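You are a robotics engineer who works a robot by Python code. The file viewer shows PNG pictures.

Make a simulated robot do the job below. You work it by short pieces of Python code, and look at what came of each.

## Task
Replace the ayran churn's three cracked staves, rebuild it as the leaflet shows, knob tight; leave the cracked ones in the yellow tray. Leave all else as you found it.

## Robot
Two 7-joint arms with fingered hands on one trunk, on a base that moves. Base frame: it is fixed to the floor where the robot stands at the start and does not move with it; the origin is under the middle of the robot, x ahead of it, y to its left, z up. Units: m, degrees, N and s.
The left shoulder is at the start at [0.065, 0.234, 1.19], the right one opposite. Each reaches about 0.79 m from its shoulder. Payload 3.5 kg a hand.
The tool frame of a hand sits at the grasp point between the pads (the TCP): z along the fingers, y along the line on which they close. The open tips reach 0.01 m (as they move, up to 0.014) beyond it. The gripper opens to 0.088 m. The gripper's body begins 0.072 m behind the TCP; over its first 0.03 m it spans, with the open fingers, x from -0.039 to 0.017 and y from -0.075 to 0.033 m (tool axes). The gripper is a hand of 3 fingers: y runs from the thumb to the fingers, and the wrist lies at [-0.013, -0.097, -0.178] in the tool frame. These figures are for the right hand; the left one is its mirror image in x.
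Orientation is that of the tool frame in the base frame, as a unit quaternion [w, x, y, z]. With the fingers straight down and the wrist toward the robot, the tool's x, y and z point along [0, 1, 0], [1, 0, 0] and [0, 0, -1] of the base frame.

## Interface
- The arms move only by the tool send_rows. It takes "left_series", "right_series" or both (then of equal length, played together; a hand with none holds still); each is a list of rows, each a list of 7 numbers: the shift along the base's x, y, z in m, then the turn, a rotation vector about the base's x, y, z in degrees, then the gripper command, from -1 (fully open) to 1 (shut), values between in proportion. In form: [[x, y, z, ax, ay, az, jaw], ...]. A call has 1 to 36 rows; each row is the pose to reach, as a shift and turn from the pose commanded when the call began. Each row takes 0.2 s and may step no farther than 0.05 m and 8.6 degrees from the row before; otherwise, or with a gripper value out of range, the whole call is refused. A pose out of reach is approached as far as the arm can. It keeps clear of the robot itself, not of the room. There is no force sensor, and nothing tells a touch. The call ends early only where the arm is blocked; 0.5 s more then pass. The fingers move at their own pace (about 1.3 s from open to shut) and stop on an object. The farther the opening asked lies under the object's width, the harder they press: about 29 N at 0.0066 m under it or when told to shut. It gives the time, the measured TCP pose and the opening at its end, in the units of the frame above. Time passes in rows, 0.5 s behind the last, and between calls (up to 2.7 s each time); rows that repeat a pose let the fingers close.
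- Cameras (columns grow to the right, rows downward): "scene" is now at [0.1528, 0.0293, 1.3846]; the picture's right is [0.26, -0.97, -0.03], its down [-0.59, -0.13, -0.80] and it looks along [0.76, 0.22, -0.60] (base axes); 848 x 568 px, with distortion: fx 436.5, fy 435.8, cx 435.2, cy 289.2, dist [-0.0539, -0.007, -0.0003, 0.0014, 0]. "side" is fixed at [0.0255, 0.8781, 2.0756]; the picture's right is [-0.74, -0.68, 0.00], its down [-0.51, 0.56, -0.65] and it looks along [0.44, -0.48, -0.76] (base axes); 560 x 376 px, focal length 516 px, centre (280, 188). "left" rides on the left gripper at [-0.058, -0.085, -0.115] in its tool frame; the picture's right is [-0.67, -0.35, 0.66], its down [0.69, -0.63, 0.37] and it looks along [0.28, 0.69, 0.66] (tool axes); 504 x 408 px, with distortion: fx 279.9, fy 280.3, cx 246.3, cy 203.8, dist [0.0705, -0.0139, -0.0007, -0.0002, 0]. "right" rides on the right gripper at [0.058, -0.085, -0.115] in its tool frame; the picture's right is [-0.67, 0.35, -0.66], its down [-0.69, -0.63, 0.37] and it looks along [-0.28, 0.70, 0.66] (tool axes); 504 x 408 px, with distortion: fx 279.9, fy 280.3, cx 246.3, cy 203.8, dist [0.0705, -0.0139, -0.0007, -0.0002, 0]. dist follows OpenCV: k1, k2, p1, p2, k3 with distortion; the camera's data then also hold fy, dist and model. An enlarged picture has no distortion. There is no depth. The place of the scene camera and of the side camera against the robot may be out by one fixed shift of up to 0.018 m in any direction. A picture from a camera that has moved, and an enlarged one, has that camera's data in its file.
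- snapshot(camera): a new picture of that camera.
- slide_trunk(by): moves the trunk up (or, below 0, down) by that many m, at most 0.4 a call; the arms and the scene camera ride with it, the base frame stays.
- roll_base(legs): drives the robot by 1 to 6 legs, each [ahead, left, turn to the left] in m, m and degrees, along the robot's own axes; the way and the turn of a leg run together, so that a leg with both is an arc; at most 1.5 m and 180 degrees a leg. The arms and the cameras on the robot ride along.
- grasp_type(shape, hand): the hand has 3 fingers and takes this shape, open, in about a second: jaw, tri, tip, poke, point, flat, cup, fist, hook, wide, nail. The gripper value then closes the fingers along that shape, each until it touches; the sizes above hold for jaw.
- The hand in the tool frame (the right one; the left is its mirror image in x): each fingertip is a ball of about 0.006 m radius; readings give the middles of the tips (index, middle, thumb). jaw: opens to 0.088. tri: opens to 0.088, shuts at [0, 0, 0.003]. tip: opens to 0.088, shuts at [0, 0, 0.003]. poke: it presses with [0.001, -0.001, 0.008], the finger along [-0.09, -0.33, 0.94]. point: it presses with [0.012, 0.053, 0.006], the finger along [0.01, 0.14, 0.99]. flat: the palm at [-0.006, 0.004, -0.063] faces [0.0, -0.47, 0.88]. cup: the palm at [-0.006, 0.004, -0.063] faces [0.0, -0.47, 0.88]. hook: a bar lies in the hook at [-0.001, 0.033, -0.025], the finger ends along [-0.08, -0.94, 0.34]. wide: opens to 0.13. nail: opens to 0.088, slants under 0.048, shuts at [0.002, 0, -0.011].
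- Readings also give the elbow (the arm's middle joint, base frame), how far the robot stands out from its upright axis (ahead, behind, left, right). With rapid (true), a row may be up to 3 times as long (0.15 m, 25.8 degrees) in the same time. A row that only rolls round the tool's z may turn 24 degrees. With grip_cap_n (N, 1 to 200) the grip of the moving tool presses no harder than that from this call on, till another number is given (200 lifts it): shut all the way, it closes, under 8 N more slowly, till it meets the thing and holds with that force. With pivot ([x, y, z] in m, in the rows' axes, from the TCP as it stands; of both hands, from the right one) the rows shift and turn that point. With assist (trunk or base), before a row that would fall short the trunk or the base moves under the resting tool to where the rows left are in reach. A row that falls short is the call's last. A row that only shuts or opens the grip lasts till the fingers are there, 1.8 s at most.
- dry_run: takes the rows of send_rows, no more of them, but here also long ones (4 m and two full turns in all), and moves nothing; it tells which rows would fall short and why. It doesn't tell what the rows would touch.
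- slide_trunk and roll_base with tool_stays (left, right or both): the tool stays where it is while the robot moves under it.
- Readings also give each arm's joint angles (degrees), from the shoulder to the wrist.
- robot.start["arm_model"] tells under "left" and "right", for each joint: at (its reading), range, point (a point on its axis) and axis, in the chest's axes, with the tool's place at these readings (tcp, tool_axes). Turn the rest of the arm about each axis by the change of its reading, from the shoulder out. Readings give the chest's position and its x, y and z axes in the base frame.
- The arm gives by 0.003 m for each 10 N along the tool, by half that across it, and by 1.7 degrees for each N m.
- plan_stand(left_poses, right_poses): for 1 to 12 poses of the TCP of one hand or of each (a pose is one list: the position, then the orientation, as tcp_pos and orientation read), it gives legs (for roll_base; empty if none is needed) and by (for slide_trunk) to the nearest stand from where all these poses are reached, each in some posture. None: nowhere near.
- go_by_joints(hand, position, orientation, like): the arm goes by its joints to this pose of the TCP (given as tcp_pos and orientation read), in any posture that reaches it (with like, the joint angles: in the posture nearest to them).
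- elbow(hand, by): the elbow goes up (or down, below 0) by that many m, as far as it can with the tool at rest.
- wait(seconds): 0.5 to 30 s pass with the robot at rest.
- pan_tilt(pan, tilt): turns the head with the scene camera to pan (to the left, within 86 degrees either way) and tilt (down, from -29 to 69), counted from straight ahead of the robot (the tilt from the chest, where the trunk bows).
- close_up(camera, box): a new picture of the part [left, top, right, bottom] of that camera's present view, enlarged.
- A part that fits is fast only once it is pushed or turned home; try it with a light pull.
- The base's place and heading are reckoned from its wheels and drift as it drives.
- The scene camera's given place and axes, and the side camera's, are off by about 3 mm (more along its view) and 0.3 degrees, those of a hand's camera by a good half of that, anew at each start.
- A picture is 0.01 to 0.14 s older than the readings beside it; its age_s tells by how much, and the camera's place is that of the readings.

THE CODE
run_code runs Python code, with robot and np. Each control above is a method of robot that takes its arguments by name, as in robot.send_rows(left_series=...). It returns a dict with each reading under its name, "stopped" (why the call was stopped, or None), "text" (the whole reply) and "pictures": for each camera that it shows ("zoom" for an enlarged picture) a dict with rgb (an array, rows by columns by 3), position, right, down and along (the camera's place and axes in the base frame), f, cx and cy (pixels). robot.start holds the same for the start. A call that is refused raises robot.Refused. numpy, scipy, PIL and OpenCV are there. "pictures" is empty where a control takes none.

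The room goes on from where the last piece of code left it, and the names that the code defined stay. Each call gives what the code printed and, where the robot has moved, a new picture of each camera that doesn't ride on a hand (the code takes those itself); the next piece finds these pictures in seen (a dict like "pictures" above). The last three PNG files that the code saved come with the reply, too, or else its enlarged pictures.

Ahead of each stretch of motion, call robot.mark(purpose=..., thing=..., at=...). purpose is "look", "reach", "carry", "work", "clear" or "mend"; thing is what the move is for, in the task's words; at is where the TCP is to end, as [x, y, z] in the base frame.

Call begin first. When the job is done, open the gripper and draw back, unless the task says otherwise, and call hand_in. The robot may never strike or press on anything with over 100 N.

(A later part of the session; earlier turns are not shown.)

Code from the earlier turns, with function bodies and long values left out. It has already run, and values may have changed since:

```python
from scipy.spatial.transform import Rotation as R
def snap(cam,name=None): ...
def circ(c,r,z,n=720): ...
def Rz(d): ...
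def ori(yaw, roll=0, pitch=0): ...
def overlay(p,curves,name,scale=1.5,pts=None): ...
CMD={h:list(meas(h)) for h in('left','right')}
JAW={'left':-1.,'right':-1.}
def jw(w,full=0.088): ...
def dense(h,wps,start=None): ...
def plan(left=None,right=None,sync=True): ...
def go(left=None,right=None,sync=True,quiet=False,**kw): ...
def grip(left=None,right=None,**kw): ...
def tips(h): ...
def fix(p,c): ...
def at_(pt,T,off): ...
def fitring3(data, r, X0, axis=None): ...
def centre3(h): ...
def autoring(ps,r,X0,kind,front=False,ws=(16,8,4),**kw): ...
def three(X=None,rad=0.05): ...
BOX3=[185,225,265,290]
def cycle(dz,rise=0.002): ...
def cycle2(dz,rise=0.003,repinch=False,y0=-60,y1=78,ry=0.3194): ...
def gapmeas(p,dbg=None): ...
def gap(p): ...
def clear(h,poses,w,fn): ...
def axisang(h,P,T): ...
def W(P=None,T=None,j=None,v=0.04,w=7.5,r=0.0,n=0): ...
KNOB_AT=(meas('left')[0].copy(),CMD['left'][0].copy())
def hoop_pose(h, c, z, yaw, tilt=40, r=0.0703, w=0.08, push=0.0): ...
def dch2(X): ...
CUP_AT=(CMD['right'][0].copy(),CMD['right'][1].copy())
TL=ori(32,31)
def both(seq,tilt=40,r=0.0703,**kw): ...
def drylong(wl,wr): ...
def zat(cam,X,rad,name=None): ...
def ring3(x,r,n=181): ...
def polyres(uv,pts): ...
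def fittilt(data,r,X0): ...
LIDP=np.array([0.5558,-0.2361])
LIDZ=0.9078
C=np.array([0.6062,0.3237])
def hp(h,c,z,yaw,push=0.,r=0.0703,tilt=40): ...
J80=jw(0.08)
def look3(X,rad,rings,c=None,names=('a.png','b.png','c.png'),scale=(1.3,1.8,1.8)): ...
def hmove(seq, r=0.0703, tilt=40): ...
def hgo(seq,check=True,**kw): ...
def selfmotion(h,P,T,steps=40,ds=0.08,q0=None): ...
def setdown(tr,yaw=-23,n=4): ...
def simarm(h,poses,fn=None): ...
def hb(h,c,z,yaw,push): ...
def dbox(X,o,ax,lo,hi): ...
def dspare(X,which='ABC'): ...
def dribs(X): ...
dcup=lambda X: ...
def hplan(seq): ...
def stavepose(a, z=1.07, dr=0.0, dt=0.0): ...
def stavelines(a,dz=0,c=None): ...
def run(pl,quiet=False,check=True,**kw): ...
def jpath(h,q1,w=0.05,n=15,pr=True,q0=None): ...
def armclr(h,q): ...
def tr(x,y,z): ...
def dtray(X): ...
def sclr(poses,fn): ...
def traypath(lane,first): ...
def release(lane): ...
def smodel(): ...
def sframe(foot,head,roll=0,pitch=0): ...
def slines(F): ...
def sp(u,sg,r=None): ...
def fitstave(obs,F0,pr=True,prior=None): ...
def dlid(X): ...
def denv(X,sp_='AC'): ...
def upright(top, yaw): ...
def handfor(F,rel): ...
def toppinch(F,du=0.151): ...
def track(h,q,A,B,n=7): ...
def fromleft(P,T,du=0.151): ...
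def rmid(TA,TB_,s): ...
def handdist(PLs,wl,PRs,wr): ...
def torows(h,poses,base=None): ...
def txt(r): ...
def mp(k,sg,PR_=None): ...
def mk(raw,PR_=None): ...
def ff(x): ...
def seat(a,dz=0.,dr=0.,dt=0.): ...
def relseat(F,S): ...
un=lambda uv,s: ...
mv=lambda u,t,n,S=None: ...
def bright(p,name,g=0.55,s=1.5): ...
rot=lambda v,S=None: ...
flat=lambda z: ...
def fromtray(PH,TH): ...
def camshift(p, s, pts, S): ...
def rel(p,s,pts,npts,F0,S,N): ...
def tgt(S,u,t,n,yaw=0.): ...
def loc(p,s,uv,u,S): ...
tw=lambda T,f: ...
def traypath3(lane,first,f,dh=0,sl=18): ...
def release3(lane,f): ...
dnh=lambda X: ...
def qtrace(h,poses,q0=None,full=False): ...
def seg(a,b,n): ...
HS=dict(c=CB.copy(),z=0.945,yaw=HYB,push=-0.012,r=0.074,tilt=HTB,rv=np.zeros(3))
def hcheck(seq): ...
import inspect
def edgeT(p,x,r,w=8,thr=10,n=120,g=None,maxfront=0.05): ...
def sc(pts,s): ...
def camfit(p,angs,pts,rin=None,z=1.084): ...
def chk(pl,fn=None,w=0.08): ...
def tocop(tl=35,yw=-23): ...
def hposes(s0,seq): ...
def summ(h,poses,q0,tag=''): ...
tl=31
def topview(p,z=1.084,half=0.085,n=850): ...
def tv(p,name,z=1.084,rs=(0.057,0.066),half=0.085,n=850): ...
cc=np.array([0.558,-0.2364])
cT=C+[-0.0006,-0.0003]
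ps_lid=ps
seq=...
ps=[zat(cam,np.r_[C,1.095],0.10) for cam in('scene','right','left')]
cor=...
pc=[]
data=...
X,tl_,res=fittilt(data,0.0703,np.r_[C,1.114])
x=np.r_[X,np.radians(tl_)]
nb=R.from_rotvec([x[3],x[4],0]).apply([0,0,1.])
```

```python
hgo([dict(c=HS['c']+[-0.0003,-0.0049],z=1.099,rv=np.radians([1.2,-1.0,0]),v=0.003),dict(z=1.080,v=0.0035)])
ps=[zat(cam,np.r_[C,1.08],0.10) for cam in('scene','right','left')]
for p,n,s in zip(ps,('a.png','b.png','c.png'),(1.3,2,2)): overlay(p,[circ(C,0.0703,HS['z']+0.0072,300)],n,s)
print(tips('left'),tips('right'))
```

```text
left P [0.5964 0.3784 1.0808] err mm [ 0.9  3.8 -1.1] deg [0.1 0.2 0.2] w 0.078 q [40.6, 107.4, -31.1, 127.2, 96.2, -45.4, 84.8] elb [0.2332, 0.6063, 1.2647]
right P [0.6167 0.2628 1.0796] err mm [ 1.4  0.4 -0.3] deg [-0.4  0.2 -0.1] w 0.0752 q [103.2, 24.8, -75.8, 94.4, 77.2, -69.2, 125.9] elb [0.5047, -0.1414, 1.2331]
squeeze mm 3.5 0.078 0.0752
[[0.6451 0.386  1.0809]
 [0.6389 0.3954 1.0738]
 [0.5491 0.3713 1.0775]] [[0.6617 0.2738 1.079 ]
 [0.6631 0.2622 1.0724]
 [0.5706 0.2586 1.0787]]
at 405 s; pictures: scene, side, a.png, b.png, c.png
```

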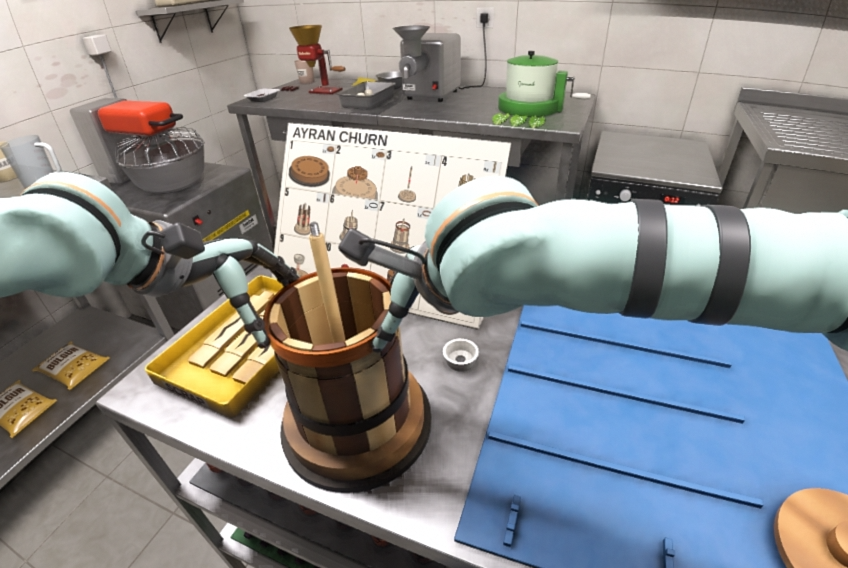

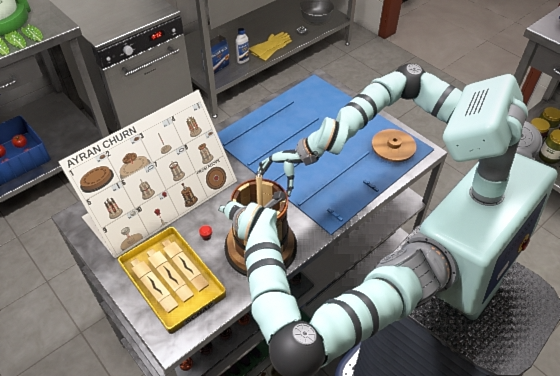

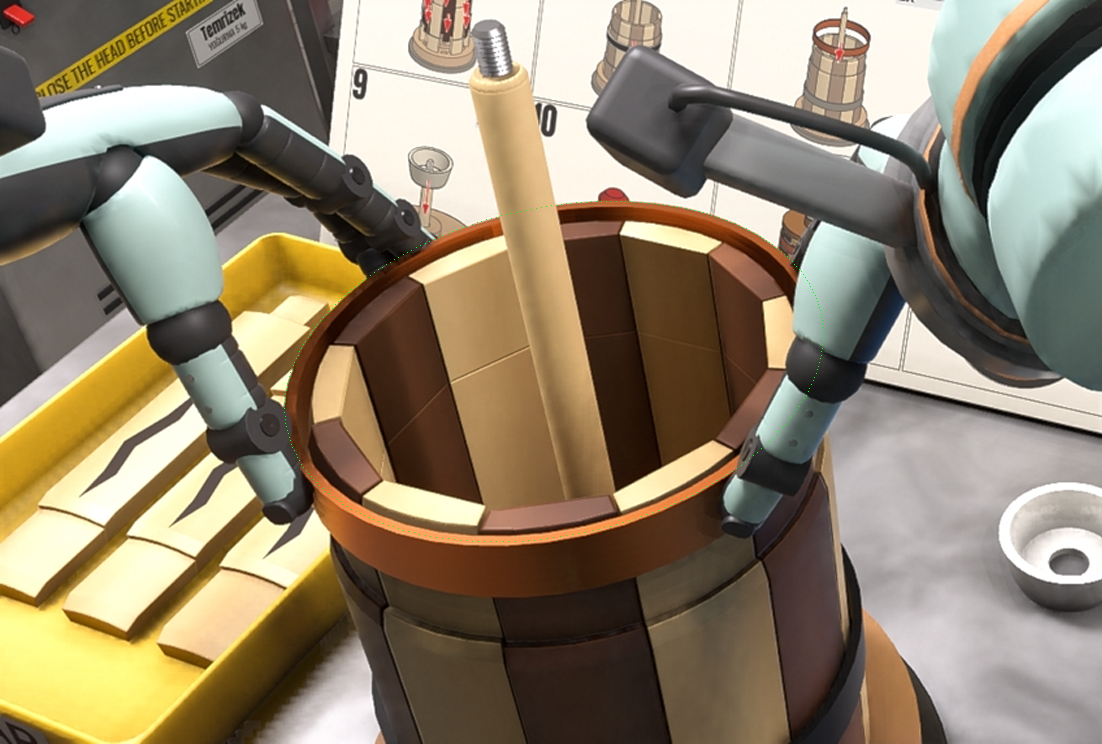

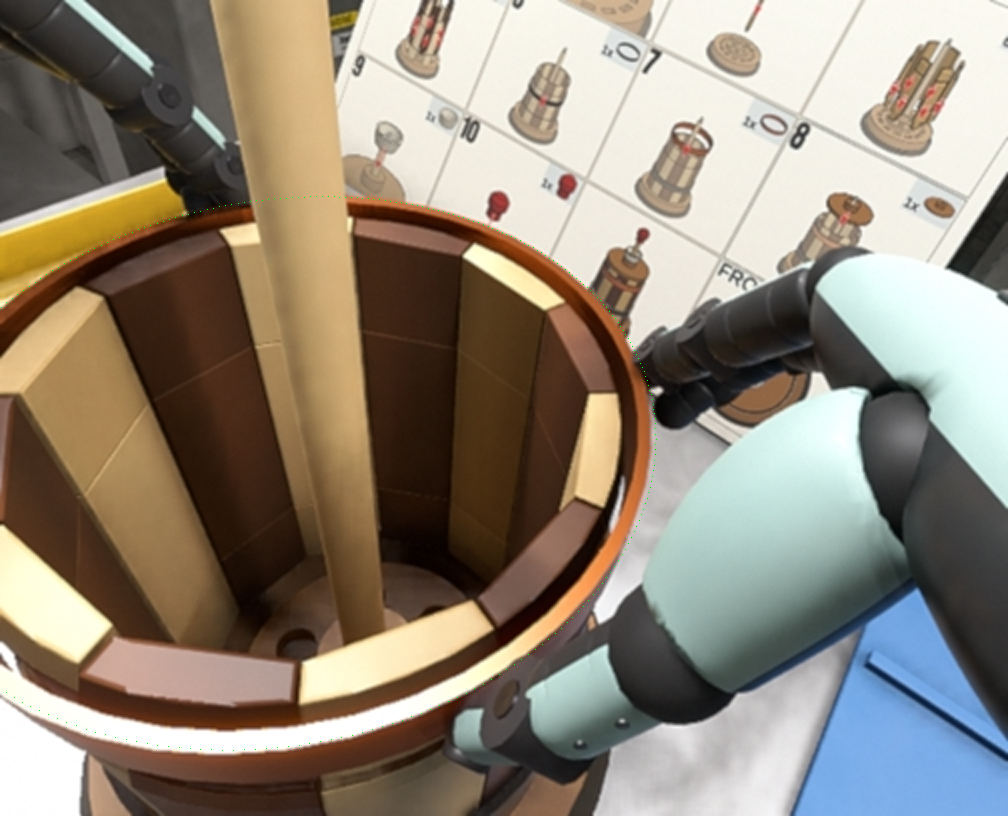

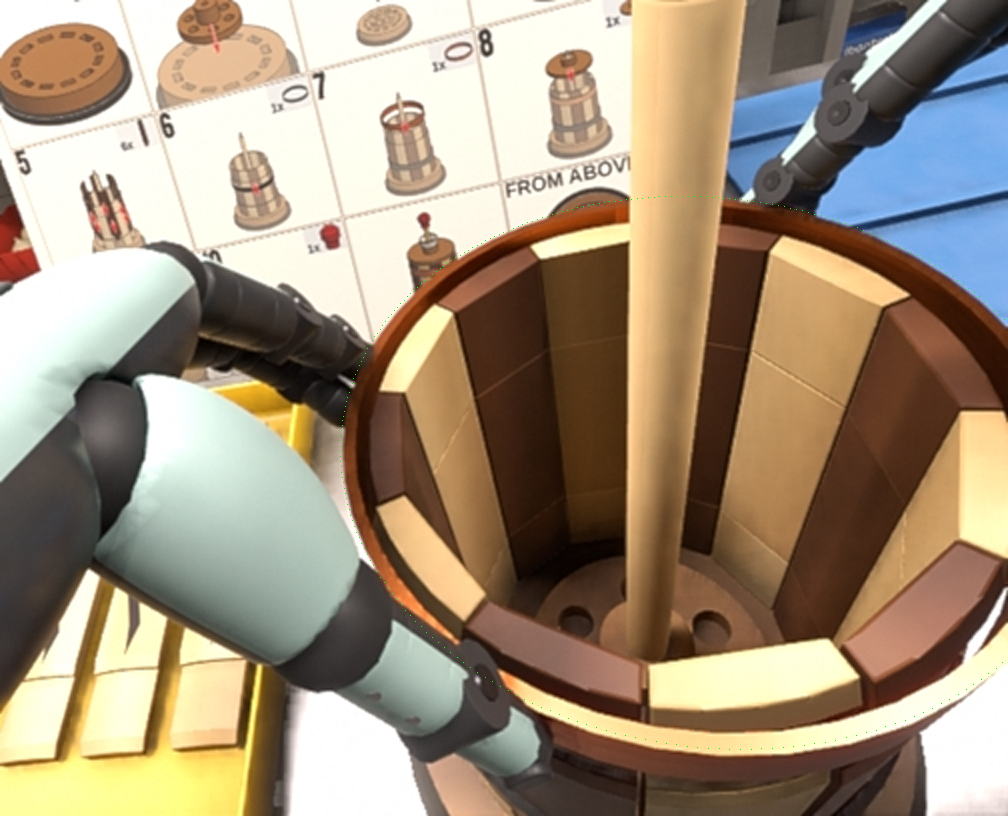

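```python
robot.mark(purpose='work',thing='copper hoop',at=[float(v) for v in hp('right',HS['c'],1.054,10,0.0075,0.0703,tl)[0]])
hgo([dict(z=1.062,v=0.006),dict(z=1.054,v=0.0027)])
ps=[zat(cam,np.r_[C,1.06],0.10) for cam in('scene','right','left')]
for p,n,s in zip(ps,('a.png','b.png','c.png'),(1.3,2,2)): overlay(p,[circ(C,0.0703,1.065,300),circ(C,0.0703,1.047,300)],n,s)
print(tips('left'),tips('right'))
```

```text
left P [0.5946 0.3787 1.0571] err mm [-0.9  4.1  1.2] deg [0.1 0.1 0.1] w 0.078 q [38.1, 105.7, -32.6, 127.6, 89.8, -42.7, 86.7] elb [0.2395, 0.6077, 1.2561]
right P [0.6152 0.2613 1.0559] err mm [-0.1 -1.1  2. ] deg [-0.4  0.2 -0.1] w 0.0749 q [100.6, 23.8, -77.0, 94.7, 73.4, -68.2, 127.0] elb [0.5055, -0.142, 1.2174]
squeeze mm 5.3 0.078 0.0749
[[0.6433 0.3862 1.0573]
 [0.6372 0.3956 1.0501]
 [0.5458 0.3708 1.0545]] [[0.6602 0.2723 1.0553]
 [0.6616 0.2607 1.0487]
 [0.5696 0.257  1.0557]]
at 406 s; pictures: scene, side, a.png, b.png, c.png
```

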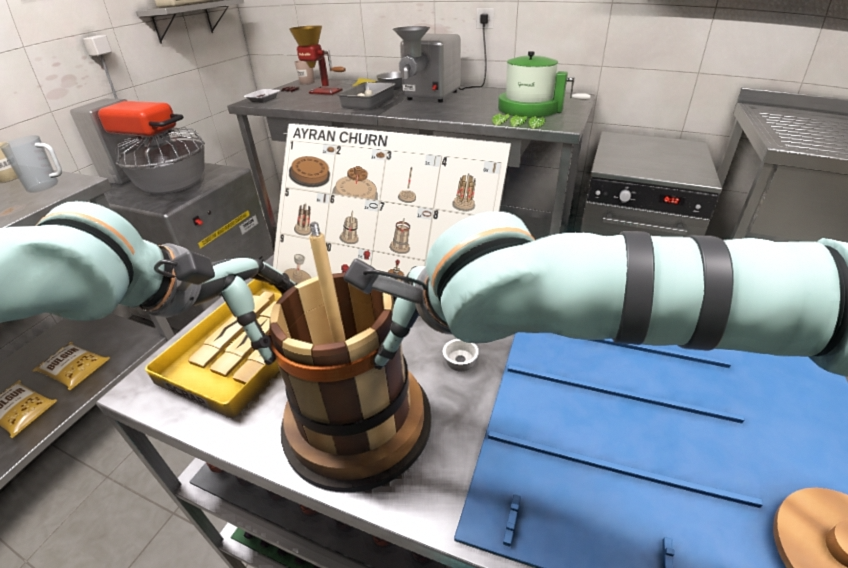

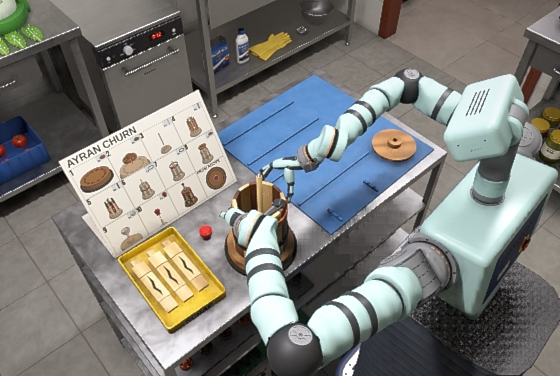

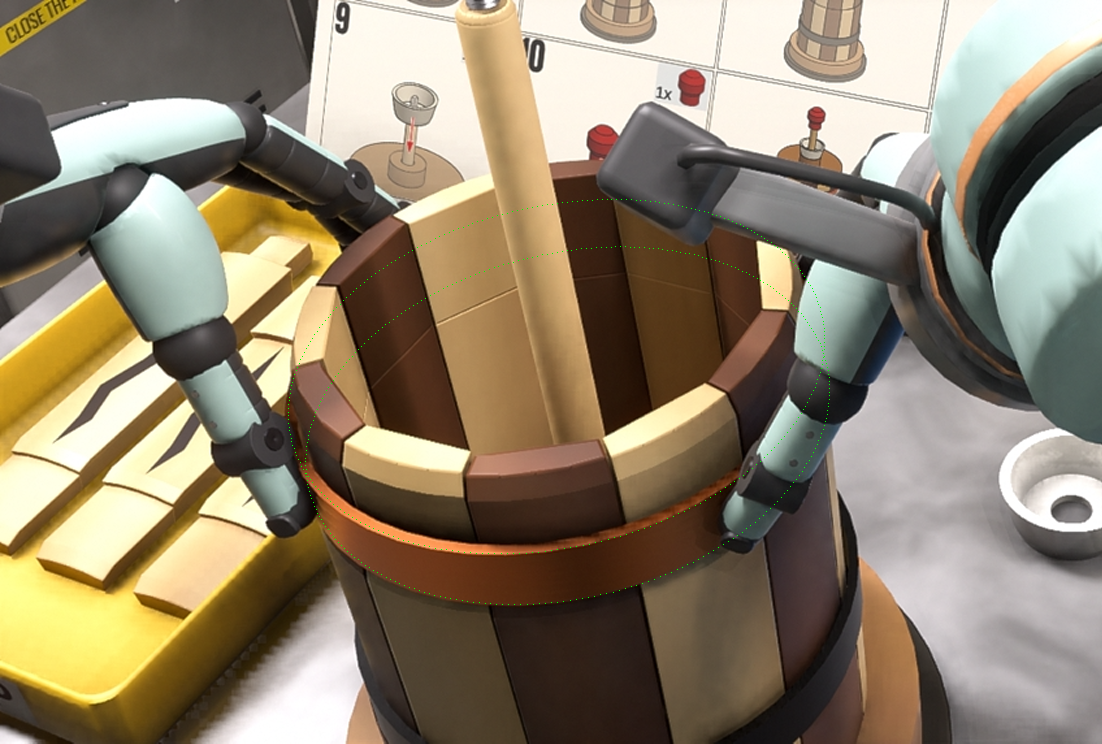

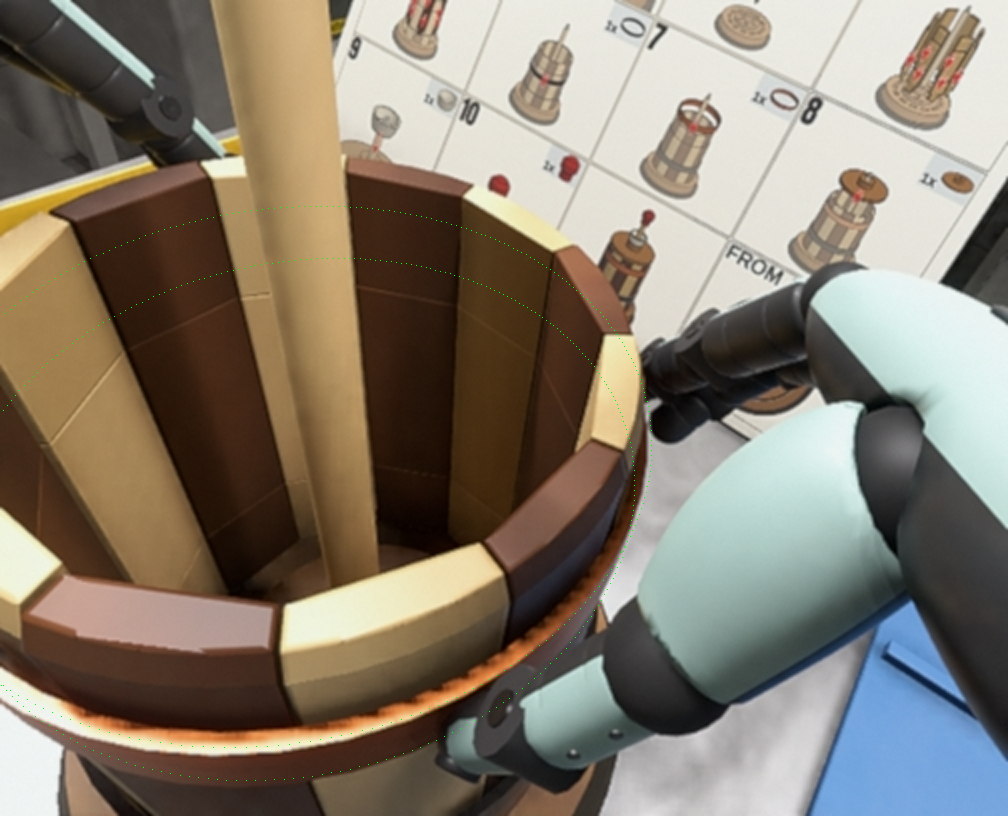

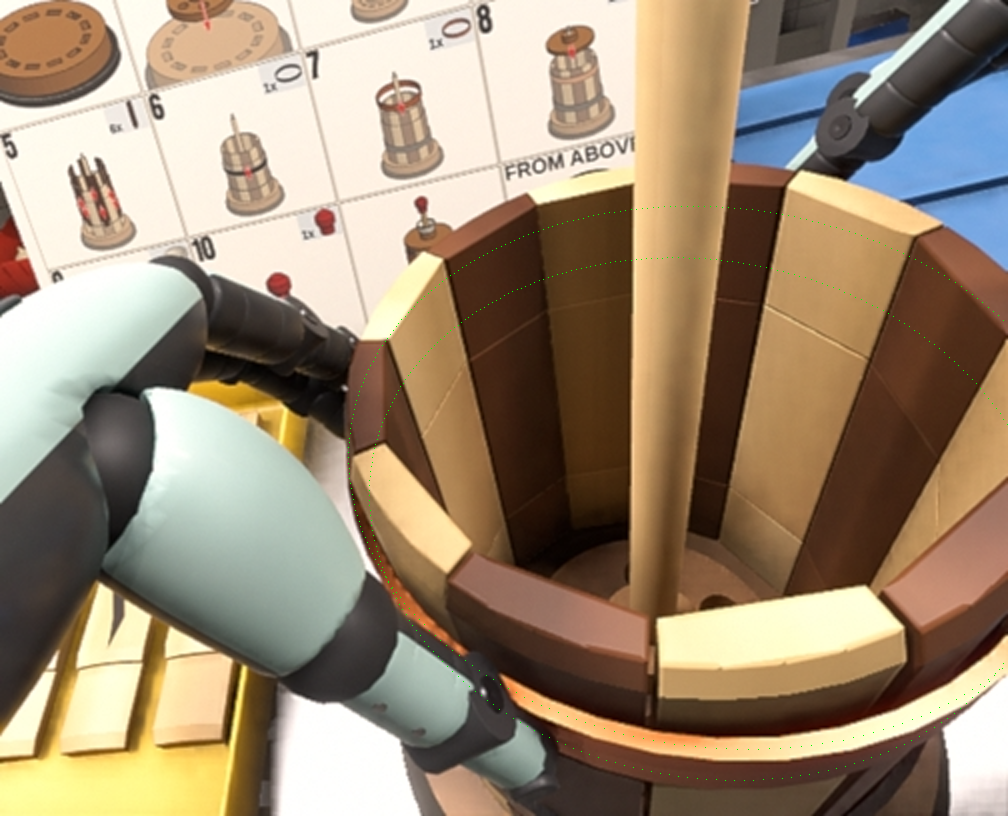

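```python
def ypr(T):
    M=T@ori(0).T; e=R.from_matrix(M).as_euler('ZXY',degrees=True); return np.round([e[0],e[1],-e[2]],1)
for nm in('LID_AT','CUP_AT','KNOB_AT'):
    v=globals()[nm]; print(nm,v if not isinstance(v,(list,tuple)) else (np.round(v[0],4),ypr(v[1]),v[2:]))
print(ypr(TL))
XL,n_,e_=autoring(ps_lid,0.0695,np.r_[LIDP,LIDZ],'red',ws=(8,4)) if False else (0,0,0)
# boss top / hole in the two hand pictures taken with the hoop lifted
data=[(ps_lid[0],sc([(344,490),(407,484),(380,460),(372,514)],2)),(ps_lid[1],sc([(668,462),(732,467),(697,440),(703,490)],2))]
for r_ in(0.0075,0.008): print(r_,fitring3(data,r_,np.r_[LIDP,0.926]))
data=[(ps_lid[0],sc([(285,500),(300,542),(360,568),(430,548),(461,488),(440,435),(320,440)],2)),(ps_lid[1],sc([(613,462),(640,515),(715,541),(775,520),(792,478),(760,420),(690,398)],2))]
print(fitring3(data,0.0215,np.r_[LIDP,0.926]))
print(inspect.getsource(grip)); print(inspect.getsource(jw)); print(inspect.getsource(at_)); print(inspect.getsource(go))
```

```text
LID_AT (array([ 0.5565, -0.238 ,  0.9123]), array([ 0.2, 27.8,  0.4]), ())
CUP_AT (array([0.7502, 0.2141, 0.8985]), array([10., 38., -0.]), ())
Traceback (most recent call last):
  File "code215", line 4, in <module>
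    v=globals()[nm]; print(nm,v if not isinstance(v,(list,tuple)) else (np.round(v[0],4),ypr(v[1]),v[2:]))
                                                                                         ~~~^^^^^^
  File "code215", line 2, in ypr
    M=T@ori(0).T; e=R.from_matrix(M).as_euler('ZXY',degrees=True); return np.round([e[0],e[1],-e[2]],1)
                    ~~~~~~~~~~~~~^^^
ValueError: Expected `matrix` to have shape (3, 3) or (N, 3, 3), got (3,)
at 406 s; pictures: none, as the robot has not moved
```

```python
print(KNOB_AT, ypr(TL))
data=[(ps_lid[0],sc([(344,490),(407,484),(380,460),(372,514)],2)),(ps_lid[1],sc([(668,462),(732,467),(697,440),(703,490)],2))]
for r_ in(0.0075,0.008): print(r_,fitring3(data,r_,np.r_[LIDP,0.926]))
data=[(ps_lid[0],sc([(285,500),(300,542),(360,568),(430,548),(461,488),(440,435),(320,440)],2)),(ps_lid[1],sc([(613,462),(640,515),(715,541),(775,520),(792,478),(760,420),(690,398)],2))]
print(fitring3(data,0.0215,np.r_[LIDP,0.926]))
print(BOX3)
```

```text
(array([0.7427, 0.399 , 0.9112]), array([0.7438, 0.4   , 0.9113])) [32. 31. -0.]
0.0075 (array([ 0.5548, -0.2359,  0.9257]), array([-0.2, -0.6, -0.7, -0. , -0.3, -0.5,  0.3, -0.4]))
0.008 (array([ 0.555 , -0.236 ,  0.9255]), array([ 0.2,  0.1, -0.2,  0.5,  0.4,  0. ,  0.8,  0. ]))
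(array([ 0.5547, -0.2361,  0.9254]), array([-0.3, -0.2,  0.1, -0.8, -0.5, -1.4, -0.1, -0.6, -0.8, -0.1, -0.2, -0.1, -0.3,  0.1]))
[185, 225, 265, 290]
at 406 s; pictures: none, as the robot has not moved
```

```python
LB=np.array([0.5549,-0.236]); OFFL=[-0.001,-0.001,0.003]
TG=ori(0,31); PG=at_(np.r_[LB,0.9188],TG,OFFL); print(PG)
u=Rz(10)@np.array([0,1.,0])
def chain(h,wps,start,q0,tag):
    f,t=dense(h,wps,start); n=int(np.ceil(t)); poses=[f(t*(i+1)/n) for i in range(n)]
    return poses[-1],summ(h,poses,q0,tag)
st=(CMD['right'][0],CMD['right'][1],JAW['right'])
Rr=[W(CMD['right'][0]-u*0.022,None,J80,v=0.008,r=0.006),W([0.62,0.15,1.06],ori(8,31),r=0.05,v=0.04),W(PG+[0.005,0.03,0.09],TG,jw(0.066),r=0.05,v=0.045),W(PG+[0,0,0.03],TG,v=0.025)]
st,q=chain('right',Rr,st,None,'to lid')
TLc=ori(25,31); PL=lambda z:at_(np.r_[C,z],TLc,OFFL)
st,q=chain('right',[W(PG),W(PG+[0,0,0.04]),W([0.6,0.1,1.23],ori(18,31)),W(PL(1.24),TLc),W(PL(1.105))],st,q,'lid on')
TCg=ori(10,38); PCg=CUP_AT[0]
st,q=chain('right',[W(PL(1.105)+[0.01,-0.06,0.04]),W(PCg+[-0.01,-0.03,0.15],TCg),W(PCg,TCg)],st,q,'to cup')
TCc=ori(25,38); PCc=lambda z:at_(np.r_[C,z],TCc,[-0.001,0,0.0027])
st,q=chain('right',[W(PCg+[0,0,0.1]),W([0.69,0.22,1.22],TCc),W(PCc(1.22)),W(PCc(1.1238))],st,q,'cup on')
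for yaw_,roll_ in((0,82),(15,82),(25,82),(25,75),(35,75),(25,70)):
    chain('right',[W(PCc(1.1238)+[0.01,-0.03,0.03]),W([0.6065,0.3193,1.1565],ori(yaw_,roll_))],st,q,f'rod {yaw_} {roll_}')
```

```text
[ 0.5559 -0.2367  0.9219]
to lid right end [ 65. 106. -86. 124.  96. -12.  44.] [ 0.24 -0.45  1.25] min [ 65.  25. -86.  95.  72. -67.  44.] max [100. 108. -75. 133.  96. -12. 126.] err 0.0002 arm 0.13
lid on right end [111.  17. -79.  76.  96. -52.  91.] [ 0.49 -0.09  1.26] min [ 63.  17. -88.  65.  87. -66.  45.] max [121. 107. -70. 132. 115.  -9.  92.] err 0.0001 arm 0.105
to cup right end [ 84.  16. -84.  54.  80. -27.  75.] [ 0.5  -0.13  1.11] min [ 84.  16. -84.  54.  80. -55.  75.] max [111.  32. -77.  84. 102. -27.  89.] err 0.0001 arm 0.133
cup on right end [111.  20. -79.  78.  97. -45.  90.] [ 0.49 -0.1   1.27] min [ 87.  19. -83.  59.  81. -61.  66.] max [117.  30. -67.  78. 119. -31.  90.] err 0.0001 arm 0.119
rod 0 82 right end [ 80.  17. -61.  99.  24. -52. 162.] [ 0.5  -0.14  1.11] min [ 80.  17. -80.  80.  24. -52.  87.] max [112.  28. -61.  99. 102. -36. 162.] err 0.0001 arm 0.119
rod 15 82 right end [ 80.  19. -59.  92.  43. -28. 131.] [ 0.5  -0.15  1.11] min [ 80.  19. -78.  80.  43. -47.  87.] max [111.  28. -59.  92. 102. -27. 131.] err 0.0002 arm 0.119
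rod 25 82 right end [ 88.  23. -68.  84.  86. -11.  88.] [ 0.51 -0.16  1.16] min [ 88.  23. -77.  80.  86. -48.  87.] max [112.  26. -68.  84. 102. -11.  89.] err 0.0001 arm 0.119
rod 25 75 right end [ 92.  24. -70.  84.  87. -17.  90.] [ 0.51 -0.15  1.18] min [ 92.  24. -78.  80.  87. -47.  87.] max [111.  26. -70.  84. 102. -17.  90.] err 0.0 arm 0.129
rod 35 75 right end [ 85.  17. -56.  74. 120. -35.  53.] [ 0.5  -0.13  1.14] min [ 85.  17. -78.  74. 102. -47.  53.] max [111.  25. -56.  80. 120. -35.  87.] err 0.0001 arm 0.13
rod 25 70 right end [ 95.  24. -71.  84.  88. -21.  91.] [ 0.51 -0.15  1.2 ] min [ 95.  24. -78.  80.  88. -47.  87.] max [111.  26. -71.  84. 102. -21.  91.] err 0.0 arm 0.137
at 406 s; pictures: none, as the robot has not moved
```

```python
for yg,rg in((0,26),(-15,28),(-20,31),(15,28),(25,28)):
    TG=ori(yg,rg); PG=at_(np.r_[LB,0.9188],TG,OFFL)
    st=(CMD['right'][0],CMD['right'][1],JAW['right'])
    Rr=[W(CMD['right'][0]-u*0.022,None,J80,v=0.008,r=0.006),W([0.62,0.15,1.06],ori(8,31),r=0.05,v=0.04),W(PG+[0.005,0.03,0.09],TG,jw(0.066),r=0.05,v=0.045),W(PG+[0,0,0.03],TG,v=0.025)]
    st,q=chain('right',Rr,st,None,f'{yg} {rg} to lid')
    TLc=ori(20,rg); PL=lambda z:at_(np.r_[C,z],TLc,OFFL)
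    st,q=chain('right',[W(PG),W(PG+[0,0,0.04]),W([0.6,0.1,1.23],ori((yg+40)/3,rg)),W(PL(1.24),TLc),W(PL(1.105))],st,q,'   lid on')
```

```text
0 26 to lid right end [ 66. 106. -86. 126.  78. -18.  62.] [ 0.24 -0.45  1.25] min [ 66.  25. -86.  95.  73. -67.  62.] max [100. 107. -75. 134.  84. -18. 126.] err 0.0001 arm 0.13
   lid on right end [114.  15. -80.  75.  94. -60.  99.] [ 0.49 -0.07  1.27] min [ 63.  15. -86.  64.  68. -73.  62.] max [124. 107. -71. 133. 113. -16. 100.] err 0.0001 arm 0.1
-15 28 to lid right end [ 63. 107. -84. 133.  43. -28. 113.] [ 0.24 -0.45  1.25] min [ 63.  25. -84.  95.  43. -67. 108.] max [100. 108. -76. 138.  74. -28. 126.] err 0.0001 arm 0.13
   lid on right end [111.  15. -77.  76.  91. -61. 100.] [ 0.49 -0.08  1.26] min [ 60.  15. -84.  65.  35. -75.  92.] max [121. 107. -68. 138. 109. -28. 119.] err 0.0001 arm 0.102
-20 31 to lid right end [ 61. 107. -83. 134.  34. -30. 127.] [ 0.24 -0.45  1.25] min [ 61.  25. -83.  95.  34. -67. 121.] max [100. 108. -75. 140.  74. -30. 128.] err 0.0001 arm 0.13
   lid on right end [109.  16. -75.  78.  89. -59. 101.] [ 0.49 -0.09  1.25] min [ 58.  16. -83.  67.  26. -74.  93.] max [120. 108. -67. 140. 108. -30. 133.] err 0.0001 arm 0.105
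15 28 to lid right end [ 62. 103. -80. 117. 136. -24.  -2.] [ 0.25 -0.45  1.24] min [ 62.  25. -80.  95.  73. -67.  -2.] max [100. 105. -75. 128. 136. -24. 126.] err 0.0002 arm 0.13
   lid on right end [117.  16. -85.  76.  95. -53. 100.] [ 0.48 -0.08  1.29] min [ 59.  16. -85.  66.  95. -67.  -5.] max [125. 104. -73. 127. 136. -22. 100.] err 0.0002 arm 0.102
25 28 to lid right end [ 57. 100. -73. 112. 149. -36. -14.] [ 0.27 -0.45  1.23] min [ 57.  25. -77.  95.  73. -67. -14.] max [100. 101. -72. 125. 149. -36. 126.] err 0.0002 arm 0.13
   lid on right end [118.  16. -86.  76.  96. -51.  99.] [ 0.48 -0.08  1.29] min [ 55.  16. -86.  66.  96. -66. -18.] max [126. 101. -73. 123. 148. -33.  99.] err 0.0001 arm 0.102
at 406 s; pictures: none, as the robot has not moved
```

```python
TG=ori(-15,28); PG=at_(np.r_[LB,0.9188],TG,OFFL)
Rr=[W(CMD['right'][0]-u*0.022,None,J80,v=0.008,r=0.006),W([0.62,0.15,1.06],ori(6,30),r=0.05,v=0.04),W(PG+[0.005,0.03,0.09],TG,jw(0.066),r=0.05,v=0.045),W(PG+[0,0,0.03],TG,v=0.025)]
PLw,TLw=hp('left',C,1.16,5,-0.065,0.0703,35)
L=[W(CMD['left'][0]+u*0.022,None,J80,v=0.008,r=0.006),W(PLw,TLw,v=0.025)]
pl=plan(L,Rr,sync=False); chk(pl)
robot.mark(purpose='reach',thing='lid',at=[float(v) for v in PG])
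run(pl)
zr=zat('right',np.r_[LB,0.925],0.06); overlay(zr,[circ(LB,0.0215,0.9255,200),circ(LB,0.0695,0.9075,300)],'b.png',2,tips('right'))
zs=zat('scene',np.r_[C,1.05],0.11); overlay(zs,[circ(C,0.0703,1.065,150),circ(C,0.0703,1.047,150),circ(C,0.074,0.978,150)],'a.png',1.3)
zl=fix(snap('left'),'left'); overlay(zl,[circ(C,0.0703,1.065,150),circ(C,0.004,1.187,30),circ(C,0.007,1.174,30)],'c.png',2)
```

```text
16 ['every row is in reach']
left end [ 45. 118. -36. 108. 147. -48.  38.] [0.2  0.59 1.3 ] min [ 36. 106. -36. 108.  90. -48.  38.] max [ 45. 118. -33. 127. 147. -35.  85.] err 0.0002 arm 0.124 hand 0.021
right end [ 64. 107. -84. 133.  43. -28. 113.] [ 0.24 -0.45  1.25] min [ 64.  25. -84.  95.  43. -68. 108.] max [100. 108. -76. 138.  75. -28. 127.] err 0.0001 arm 0.13 hand 0.012
left P [0.595  0.4529 1.1608] err mm [0.  0.2 0.2] deg [0.2 0.2 0.1] w 0.0786 q [46.6, 118.6, -36.8, 108.6, 147.5, -48.7, 37.6] elb [0.2025, 0.5897, 1.3047]
right P [ 0.5562 -0.2355  0.9519] err mm [ 0.5  1.3 -0. ] deg [ 0.1  0.1 -0.1] w 0.0663 q [63.9, 107.4, -83.4, 133.5, 44.5, -28.4, 112.4] elb [0.2374, -0.4467, 1.2529]
at 411 s; pictures: scene, side, b.png, a.png, c.png
```

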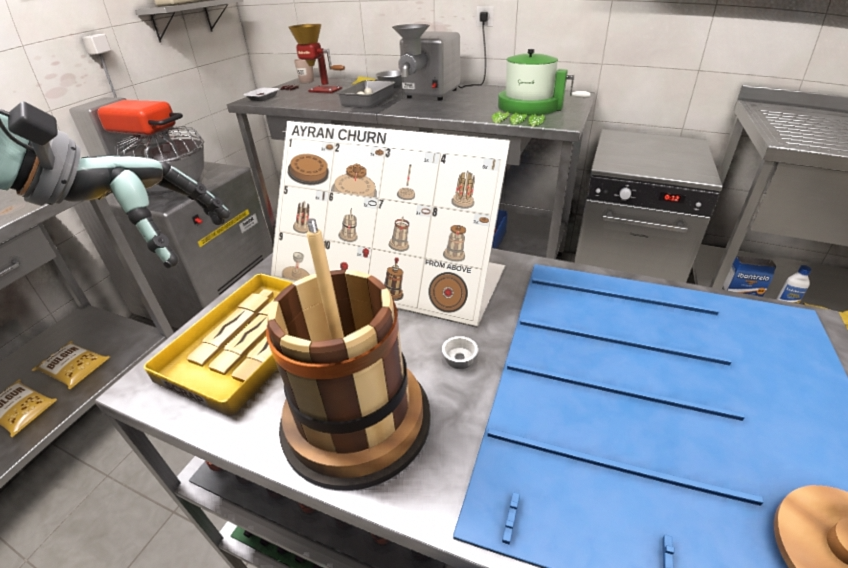

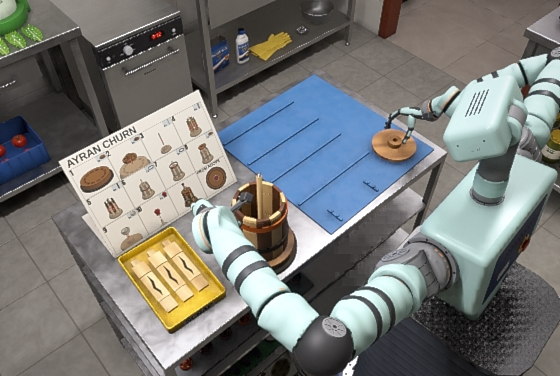

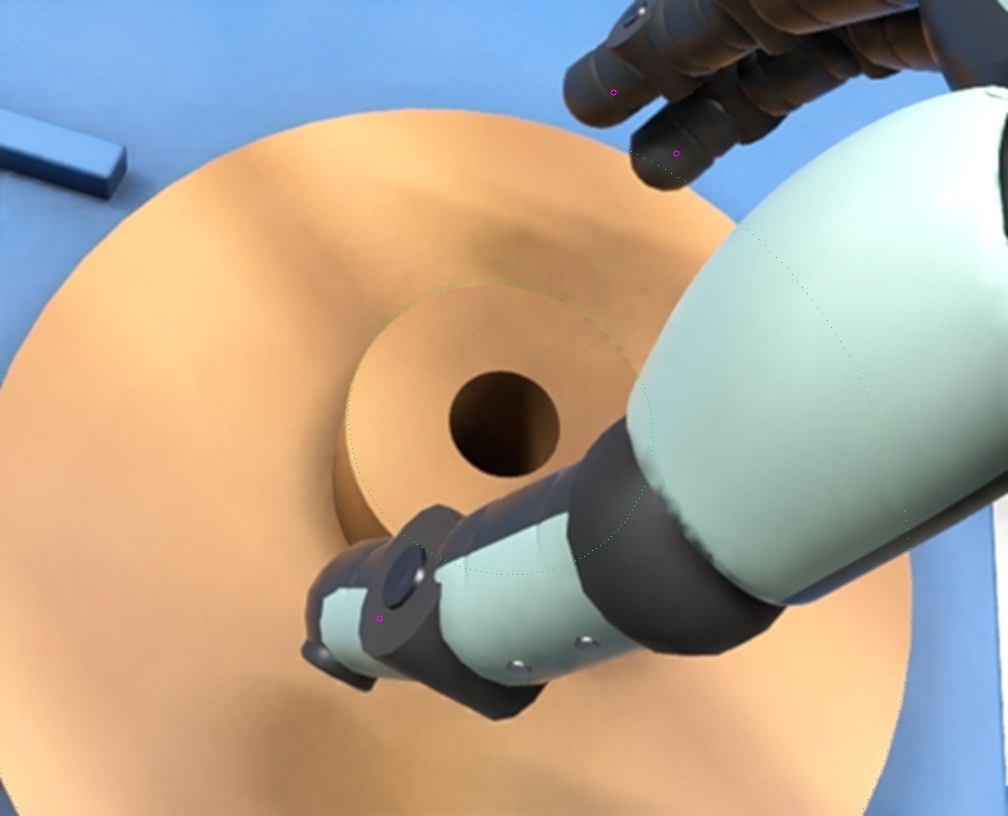

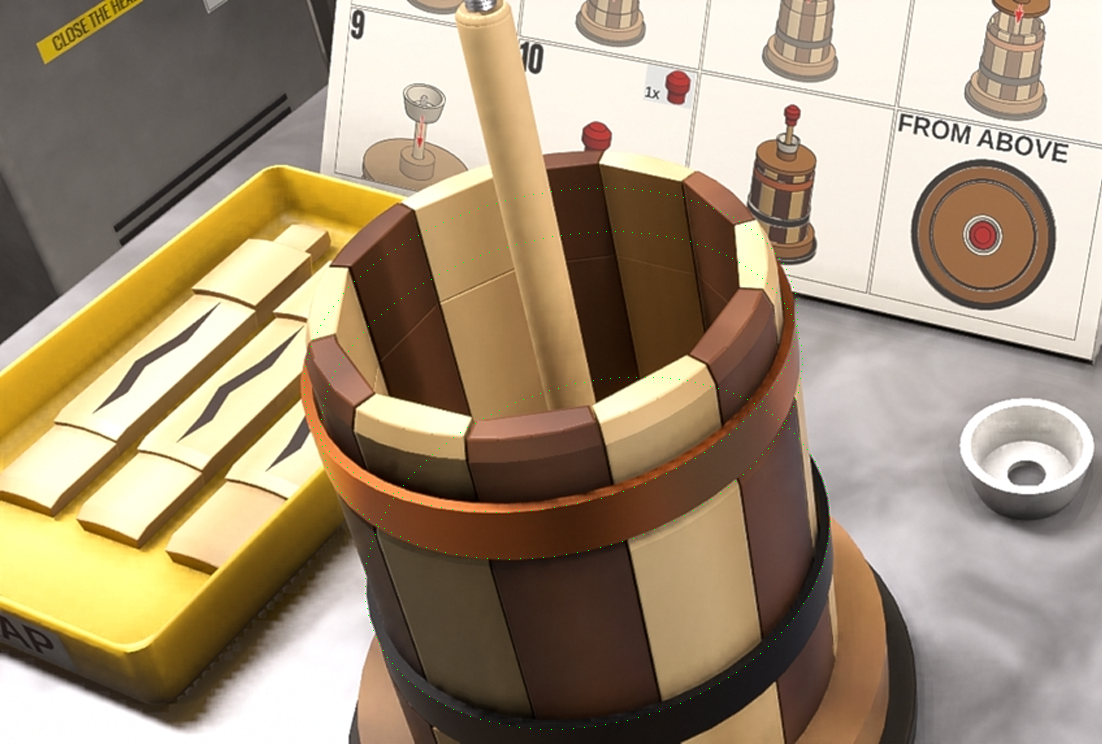

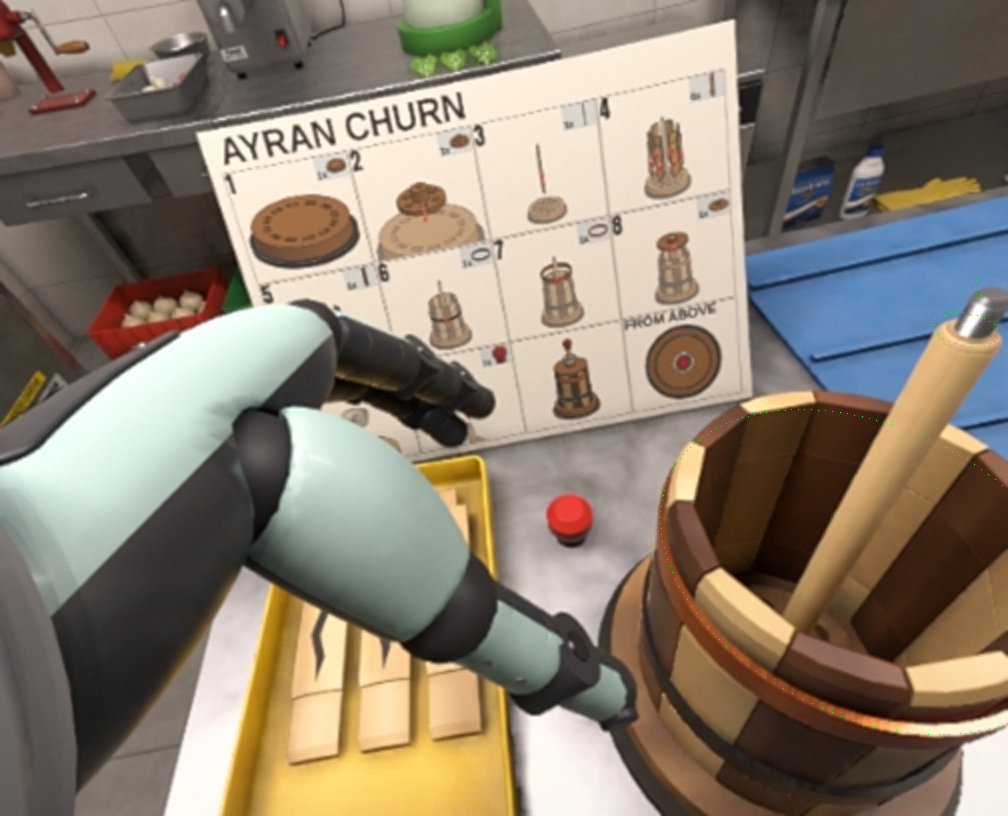

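```python
go(right=[W(PG+[-0.0003,-0.0008,0],TG,v=0.01)],quiet=True)
grip(right=1,grip_cap_n=14); print(tips('right'), centre3('right'))
robot.mark(purpose='carry',thing='lid',at=[float(v) for v in at_(np.r_[C,1.105],ori(20,28),OFFL)])
go(right=[W(CMD['right'][0]+[0,0,0.016],v=0.008),W(CMD['right'][0]+[0.002,0.005,0.045],v=0.015)])
tp=tips('right'); print(tp,centre3('right'))
cl=centre3('right')[0]
zr=zat('right',np.r_[cl,0.96],0.08); overlay(zr,[circ(cl,0.0215,0.9705,200),circ(cl,0.0695,0.9525,300)],'b.png',2,tips('right'))
zd=zat('side',np.r_[cl,0.96],0.09); overlay(zd,[circ(cl,0.0215,0.9705,100),circ(cl,0.0695,0.9525,200)],'c.png',1.8,tips('right'))
```

```text
left P [0.5951 0.4529 1.1609] err mm [0.1 0.2 0.3] deg [0.1 0.1 0.2] w 0.0786 q [46.6, 118.6, -36.8, 108.6, 147.5, -48.7, 37.6] elb [0.2025, 0.5897, 1.3047]
right P [ 0.5561 -0.237   0.9219] err mm [ 0.7  0.6 -0. ] deg [ 0.1  0.1 -0.1] w 0.0376 q [58.8, 104.1, -83.5, 131.5, 32.2, -27.5, 121.1] elb [0.249, -0.4457, 1.2403]
[[ 0.58   -0.2375  0.9221]
 [ 0.5778 -0.2495  0.9154]
 [ 0.53   -0.2293  0.9209]] (array([-0.0036, -0.0014]), np.float64(0.026083122694517173))
left P [0.5951 0.4529 1.1609] err mm [0.1 0.2 0.3] deg [0.1 0.1 0.2] w 0.0786 q [46.6, 118.6, -36.8, 108.6, 147.5, -48.7, 37.6] elb [0.2025, 0.5897, 1.3047]
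right P [ 0.5577 -0.2335  0.9665] err mm [ 0.3 -0.9 -0.4] deg [-0.   0.1  0. ] w 0.036 q [64.8, 108.7, -81.6, 134.4, 50.4, -29.5, 108.6] elb [0.2337, -0.4445, 1.2582]
[[ 0.5816 -0.234   0.9666]
 [ 0.5794 -0.2459  0.96  ]
 [ 0.5325 -0.2258  0.9649]] (array([-0.0036, -0.0009]), np.float64(0.025640789188031855))
at 415 s; pictures: scene, side, b.png, c.png
```

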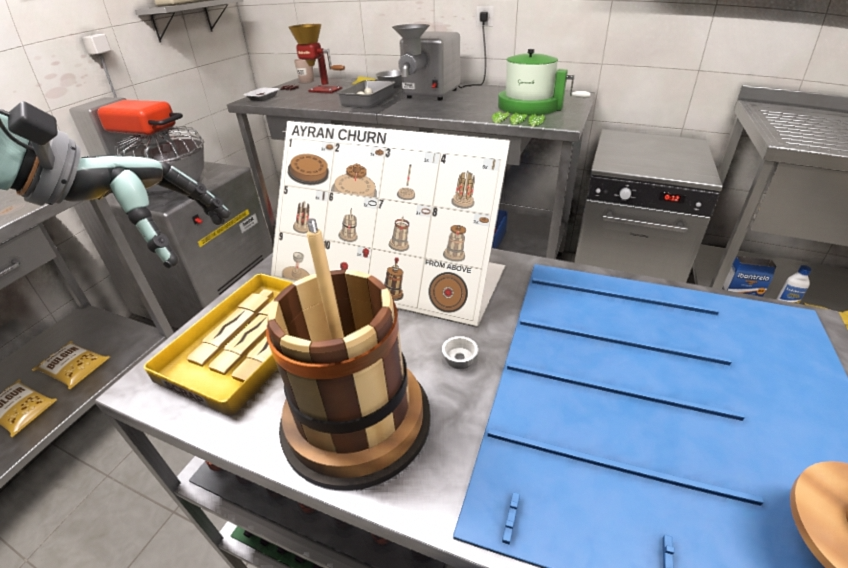

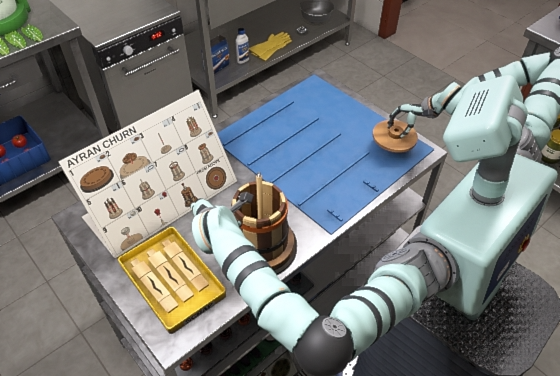

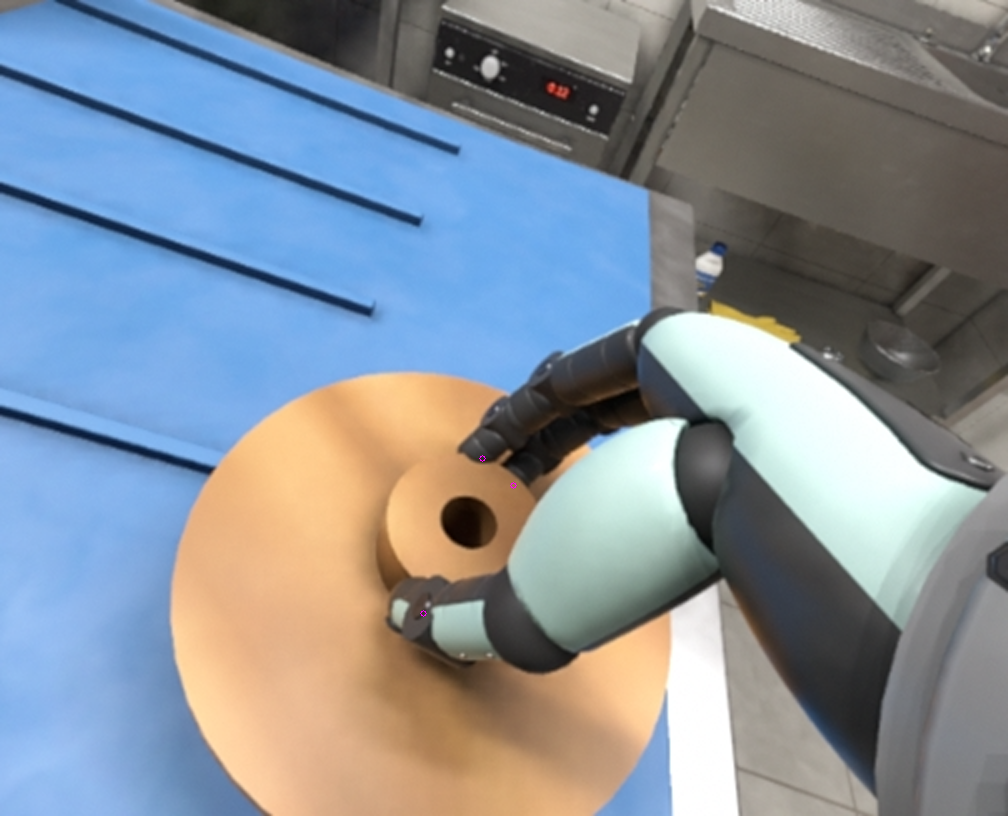

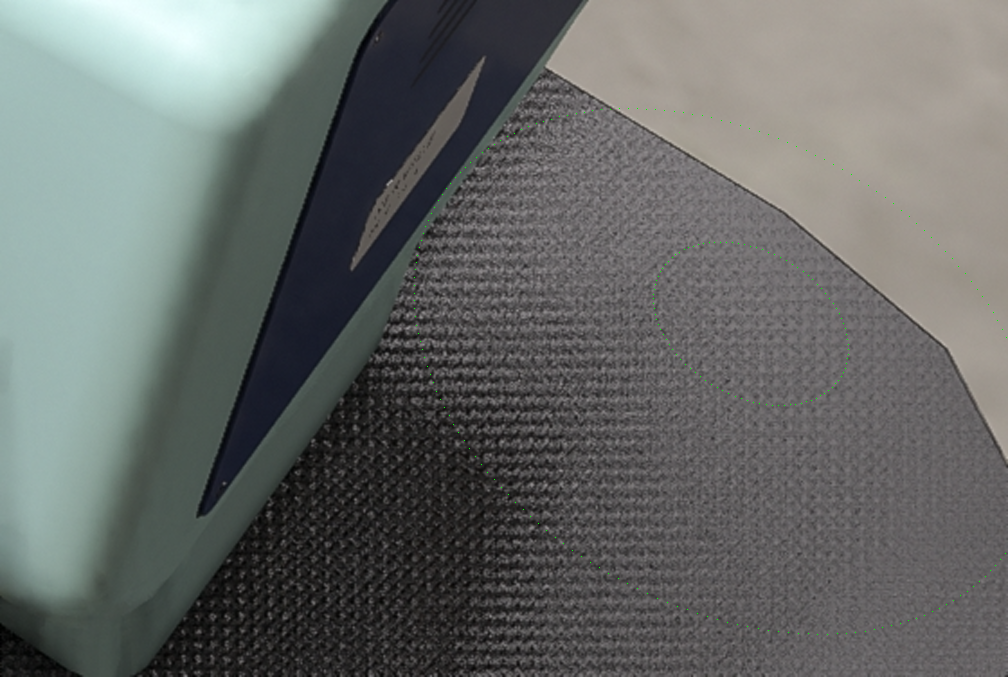

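```python
cl=LB+[0.002,0.004]
ps=[zat('right',np.r_[cl,0.955],0.085),zat('side',np.r_[cl,0.955],0.085),zat('scene',np.r_[cl,0.955],0.085)]
for p,n,s in zip(ps,('a.png','b.png','c.png'),(2,1.8,1.3)): overlay(p,[circ(cl,0.0215,0.9705,100),circ(cl,0.0695,0.9525,200)],n,s)
```

```text
at 415 s; pictures: a.png, b.png, c.png
```

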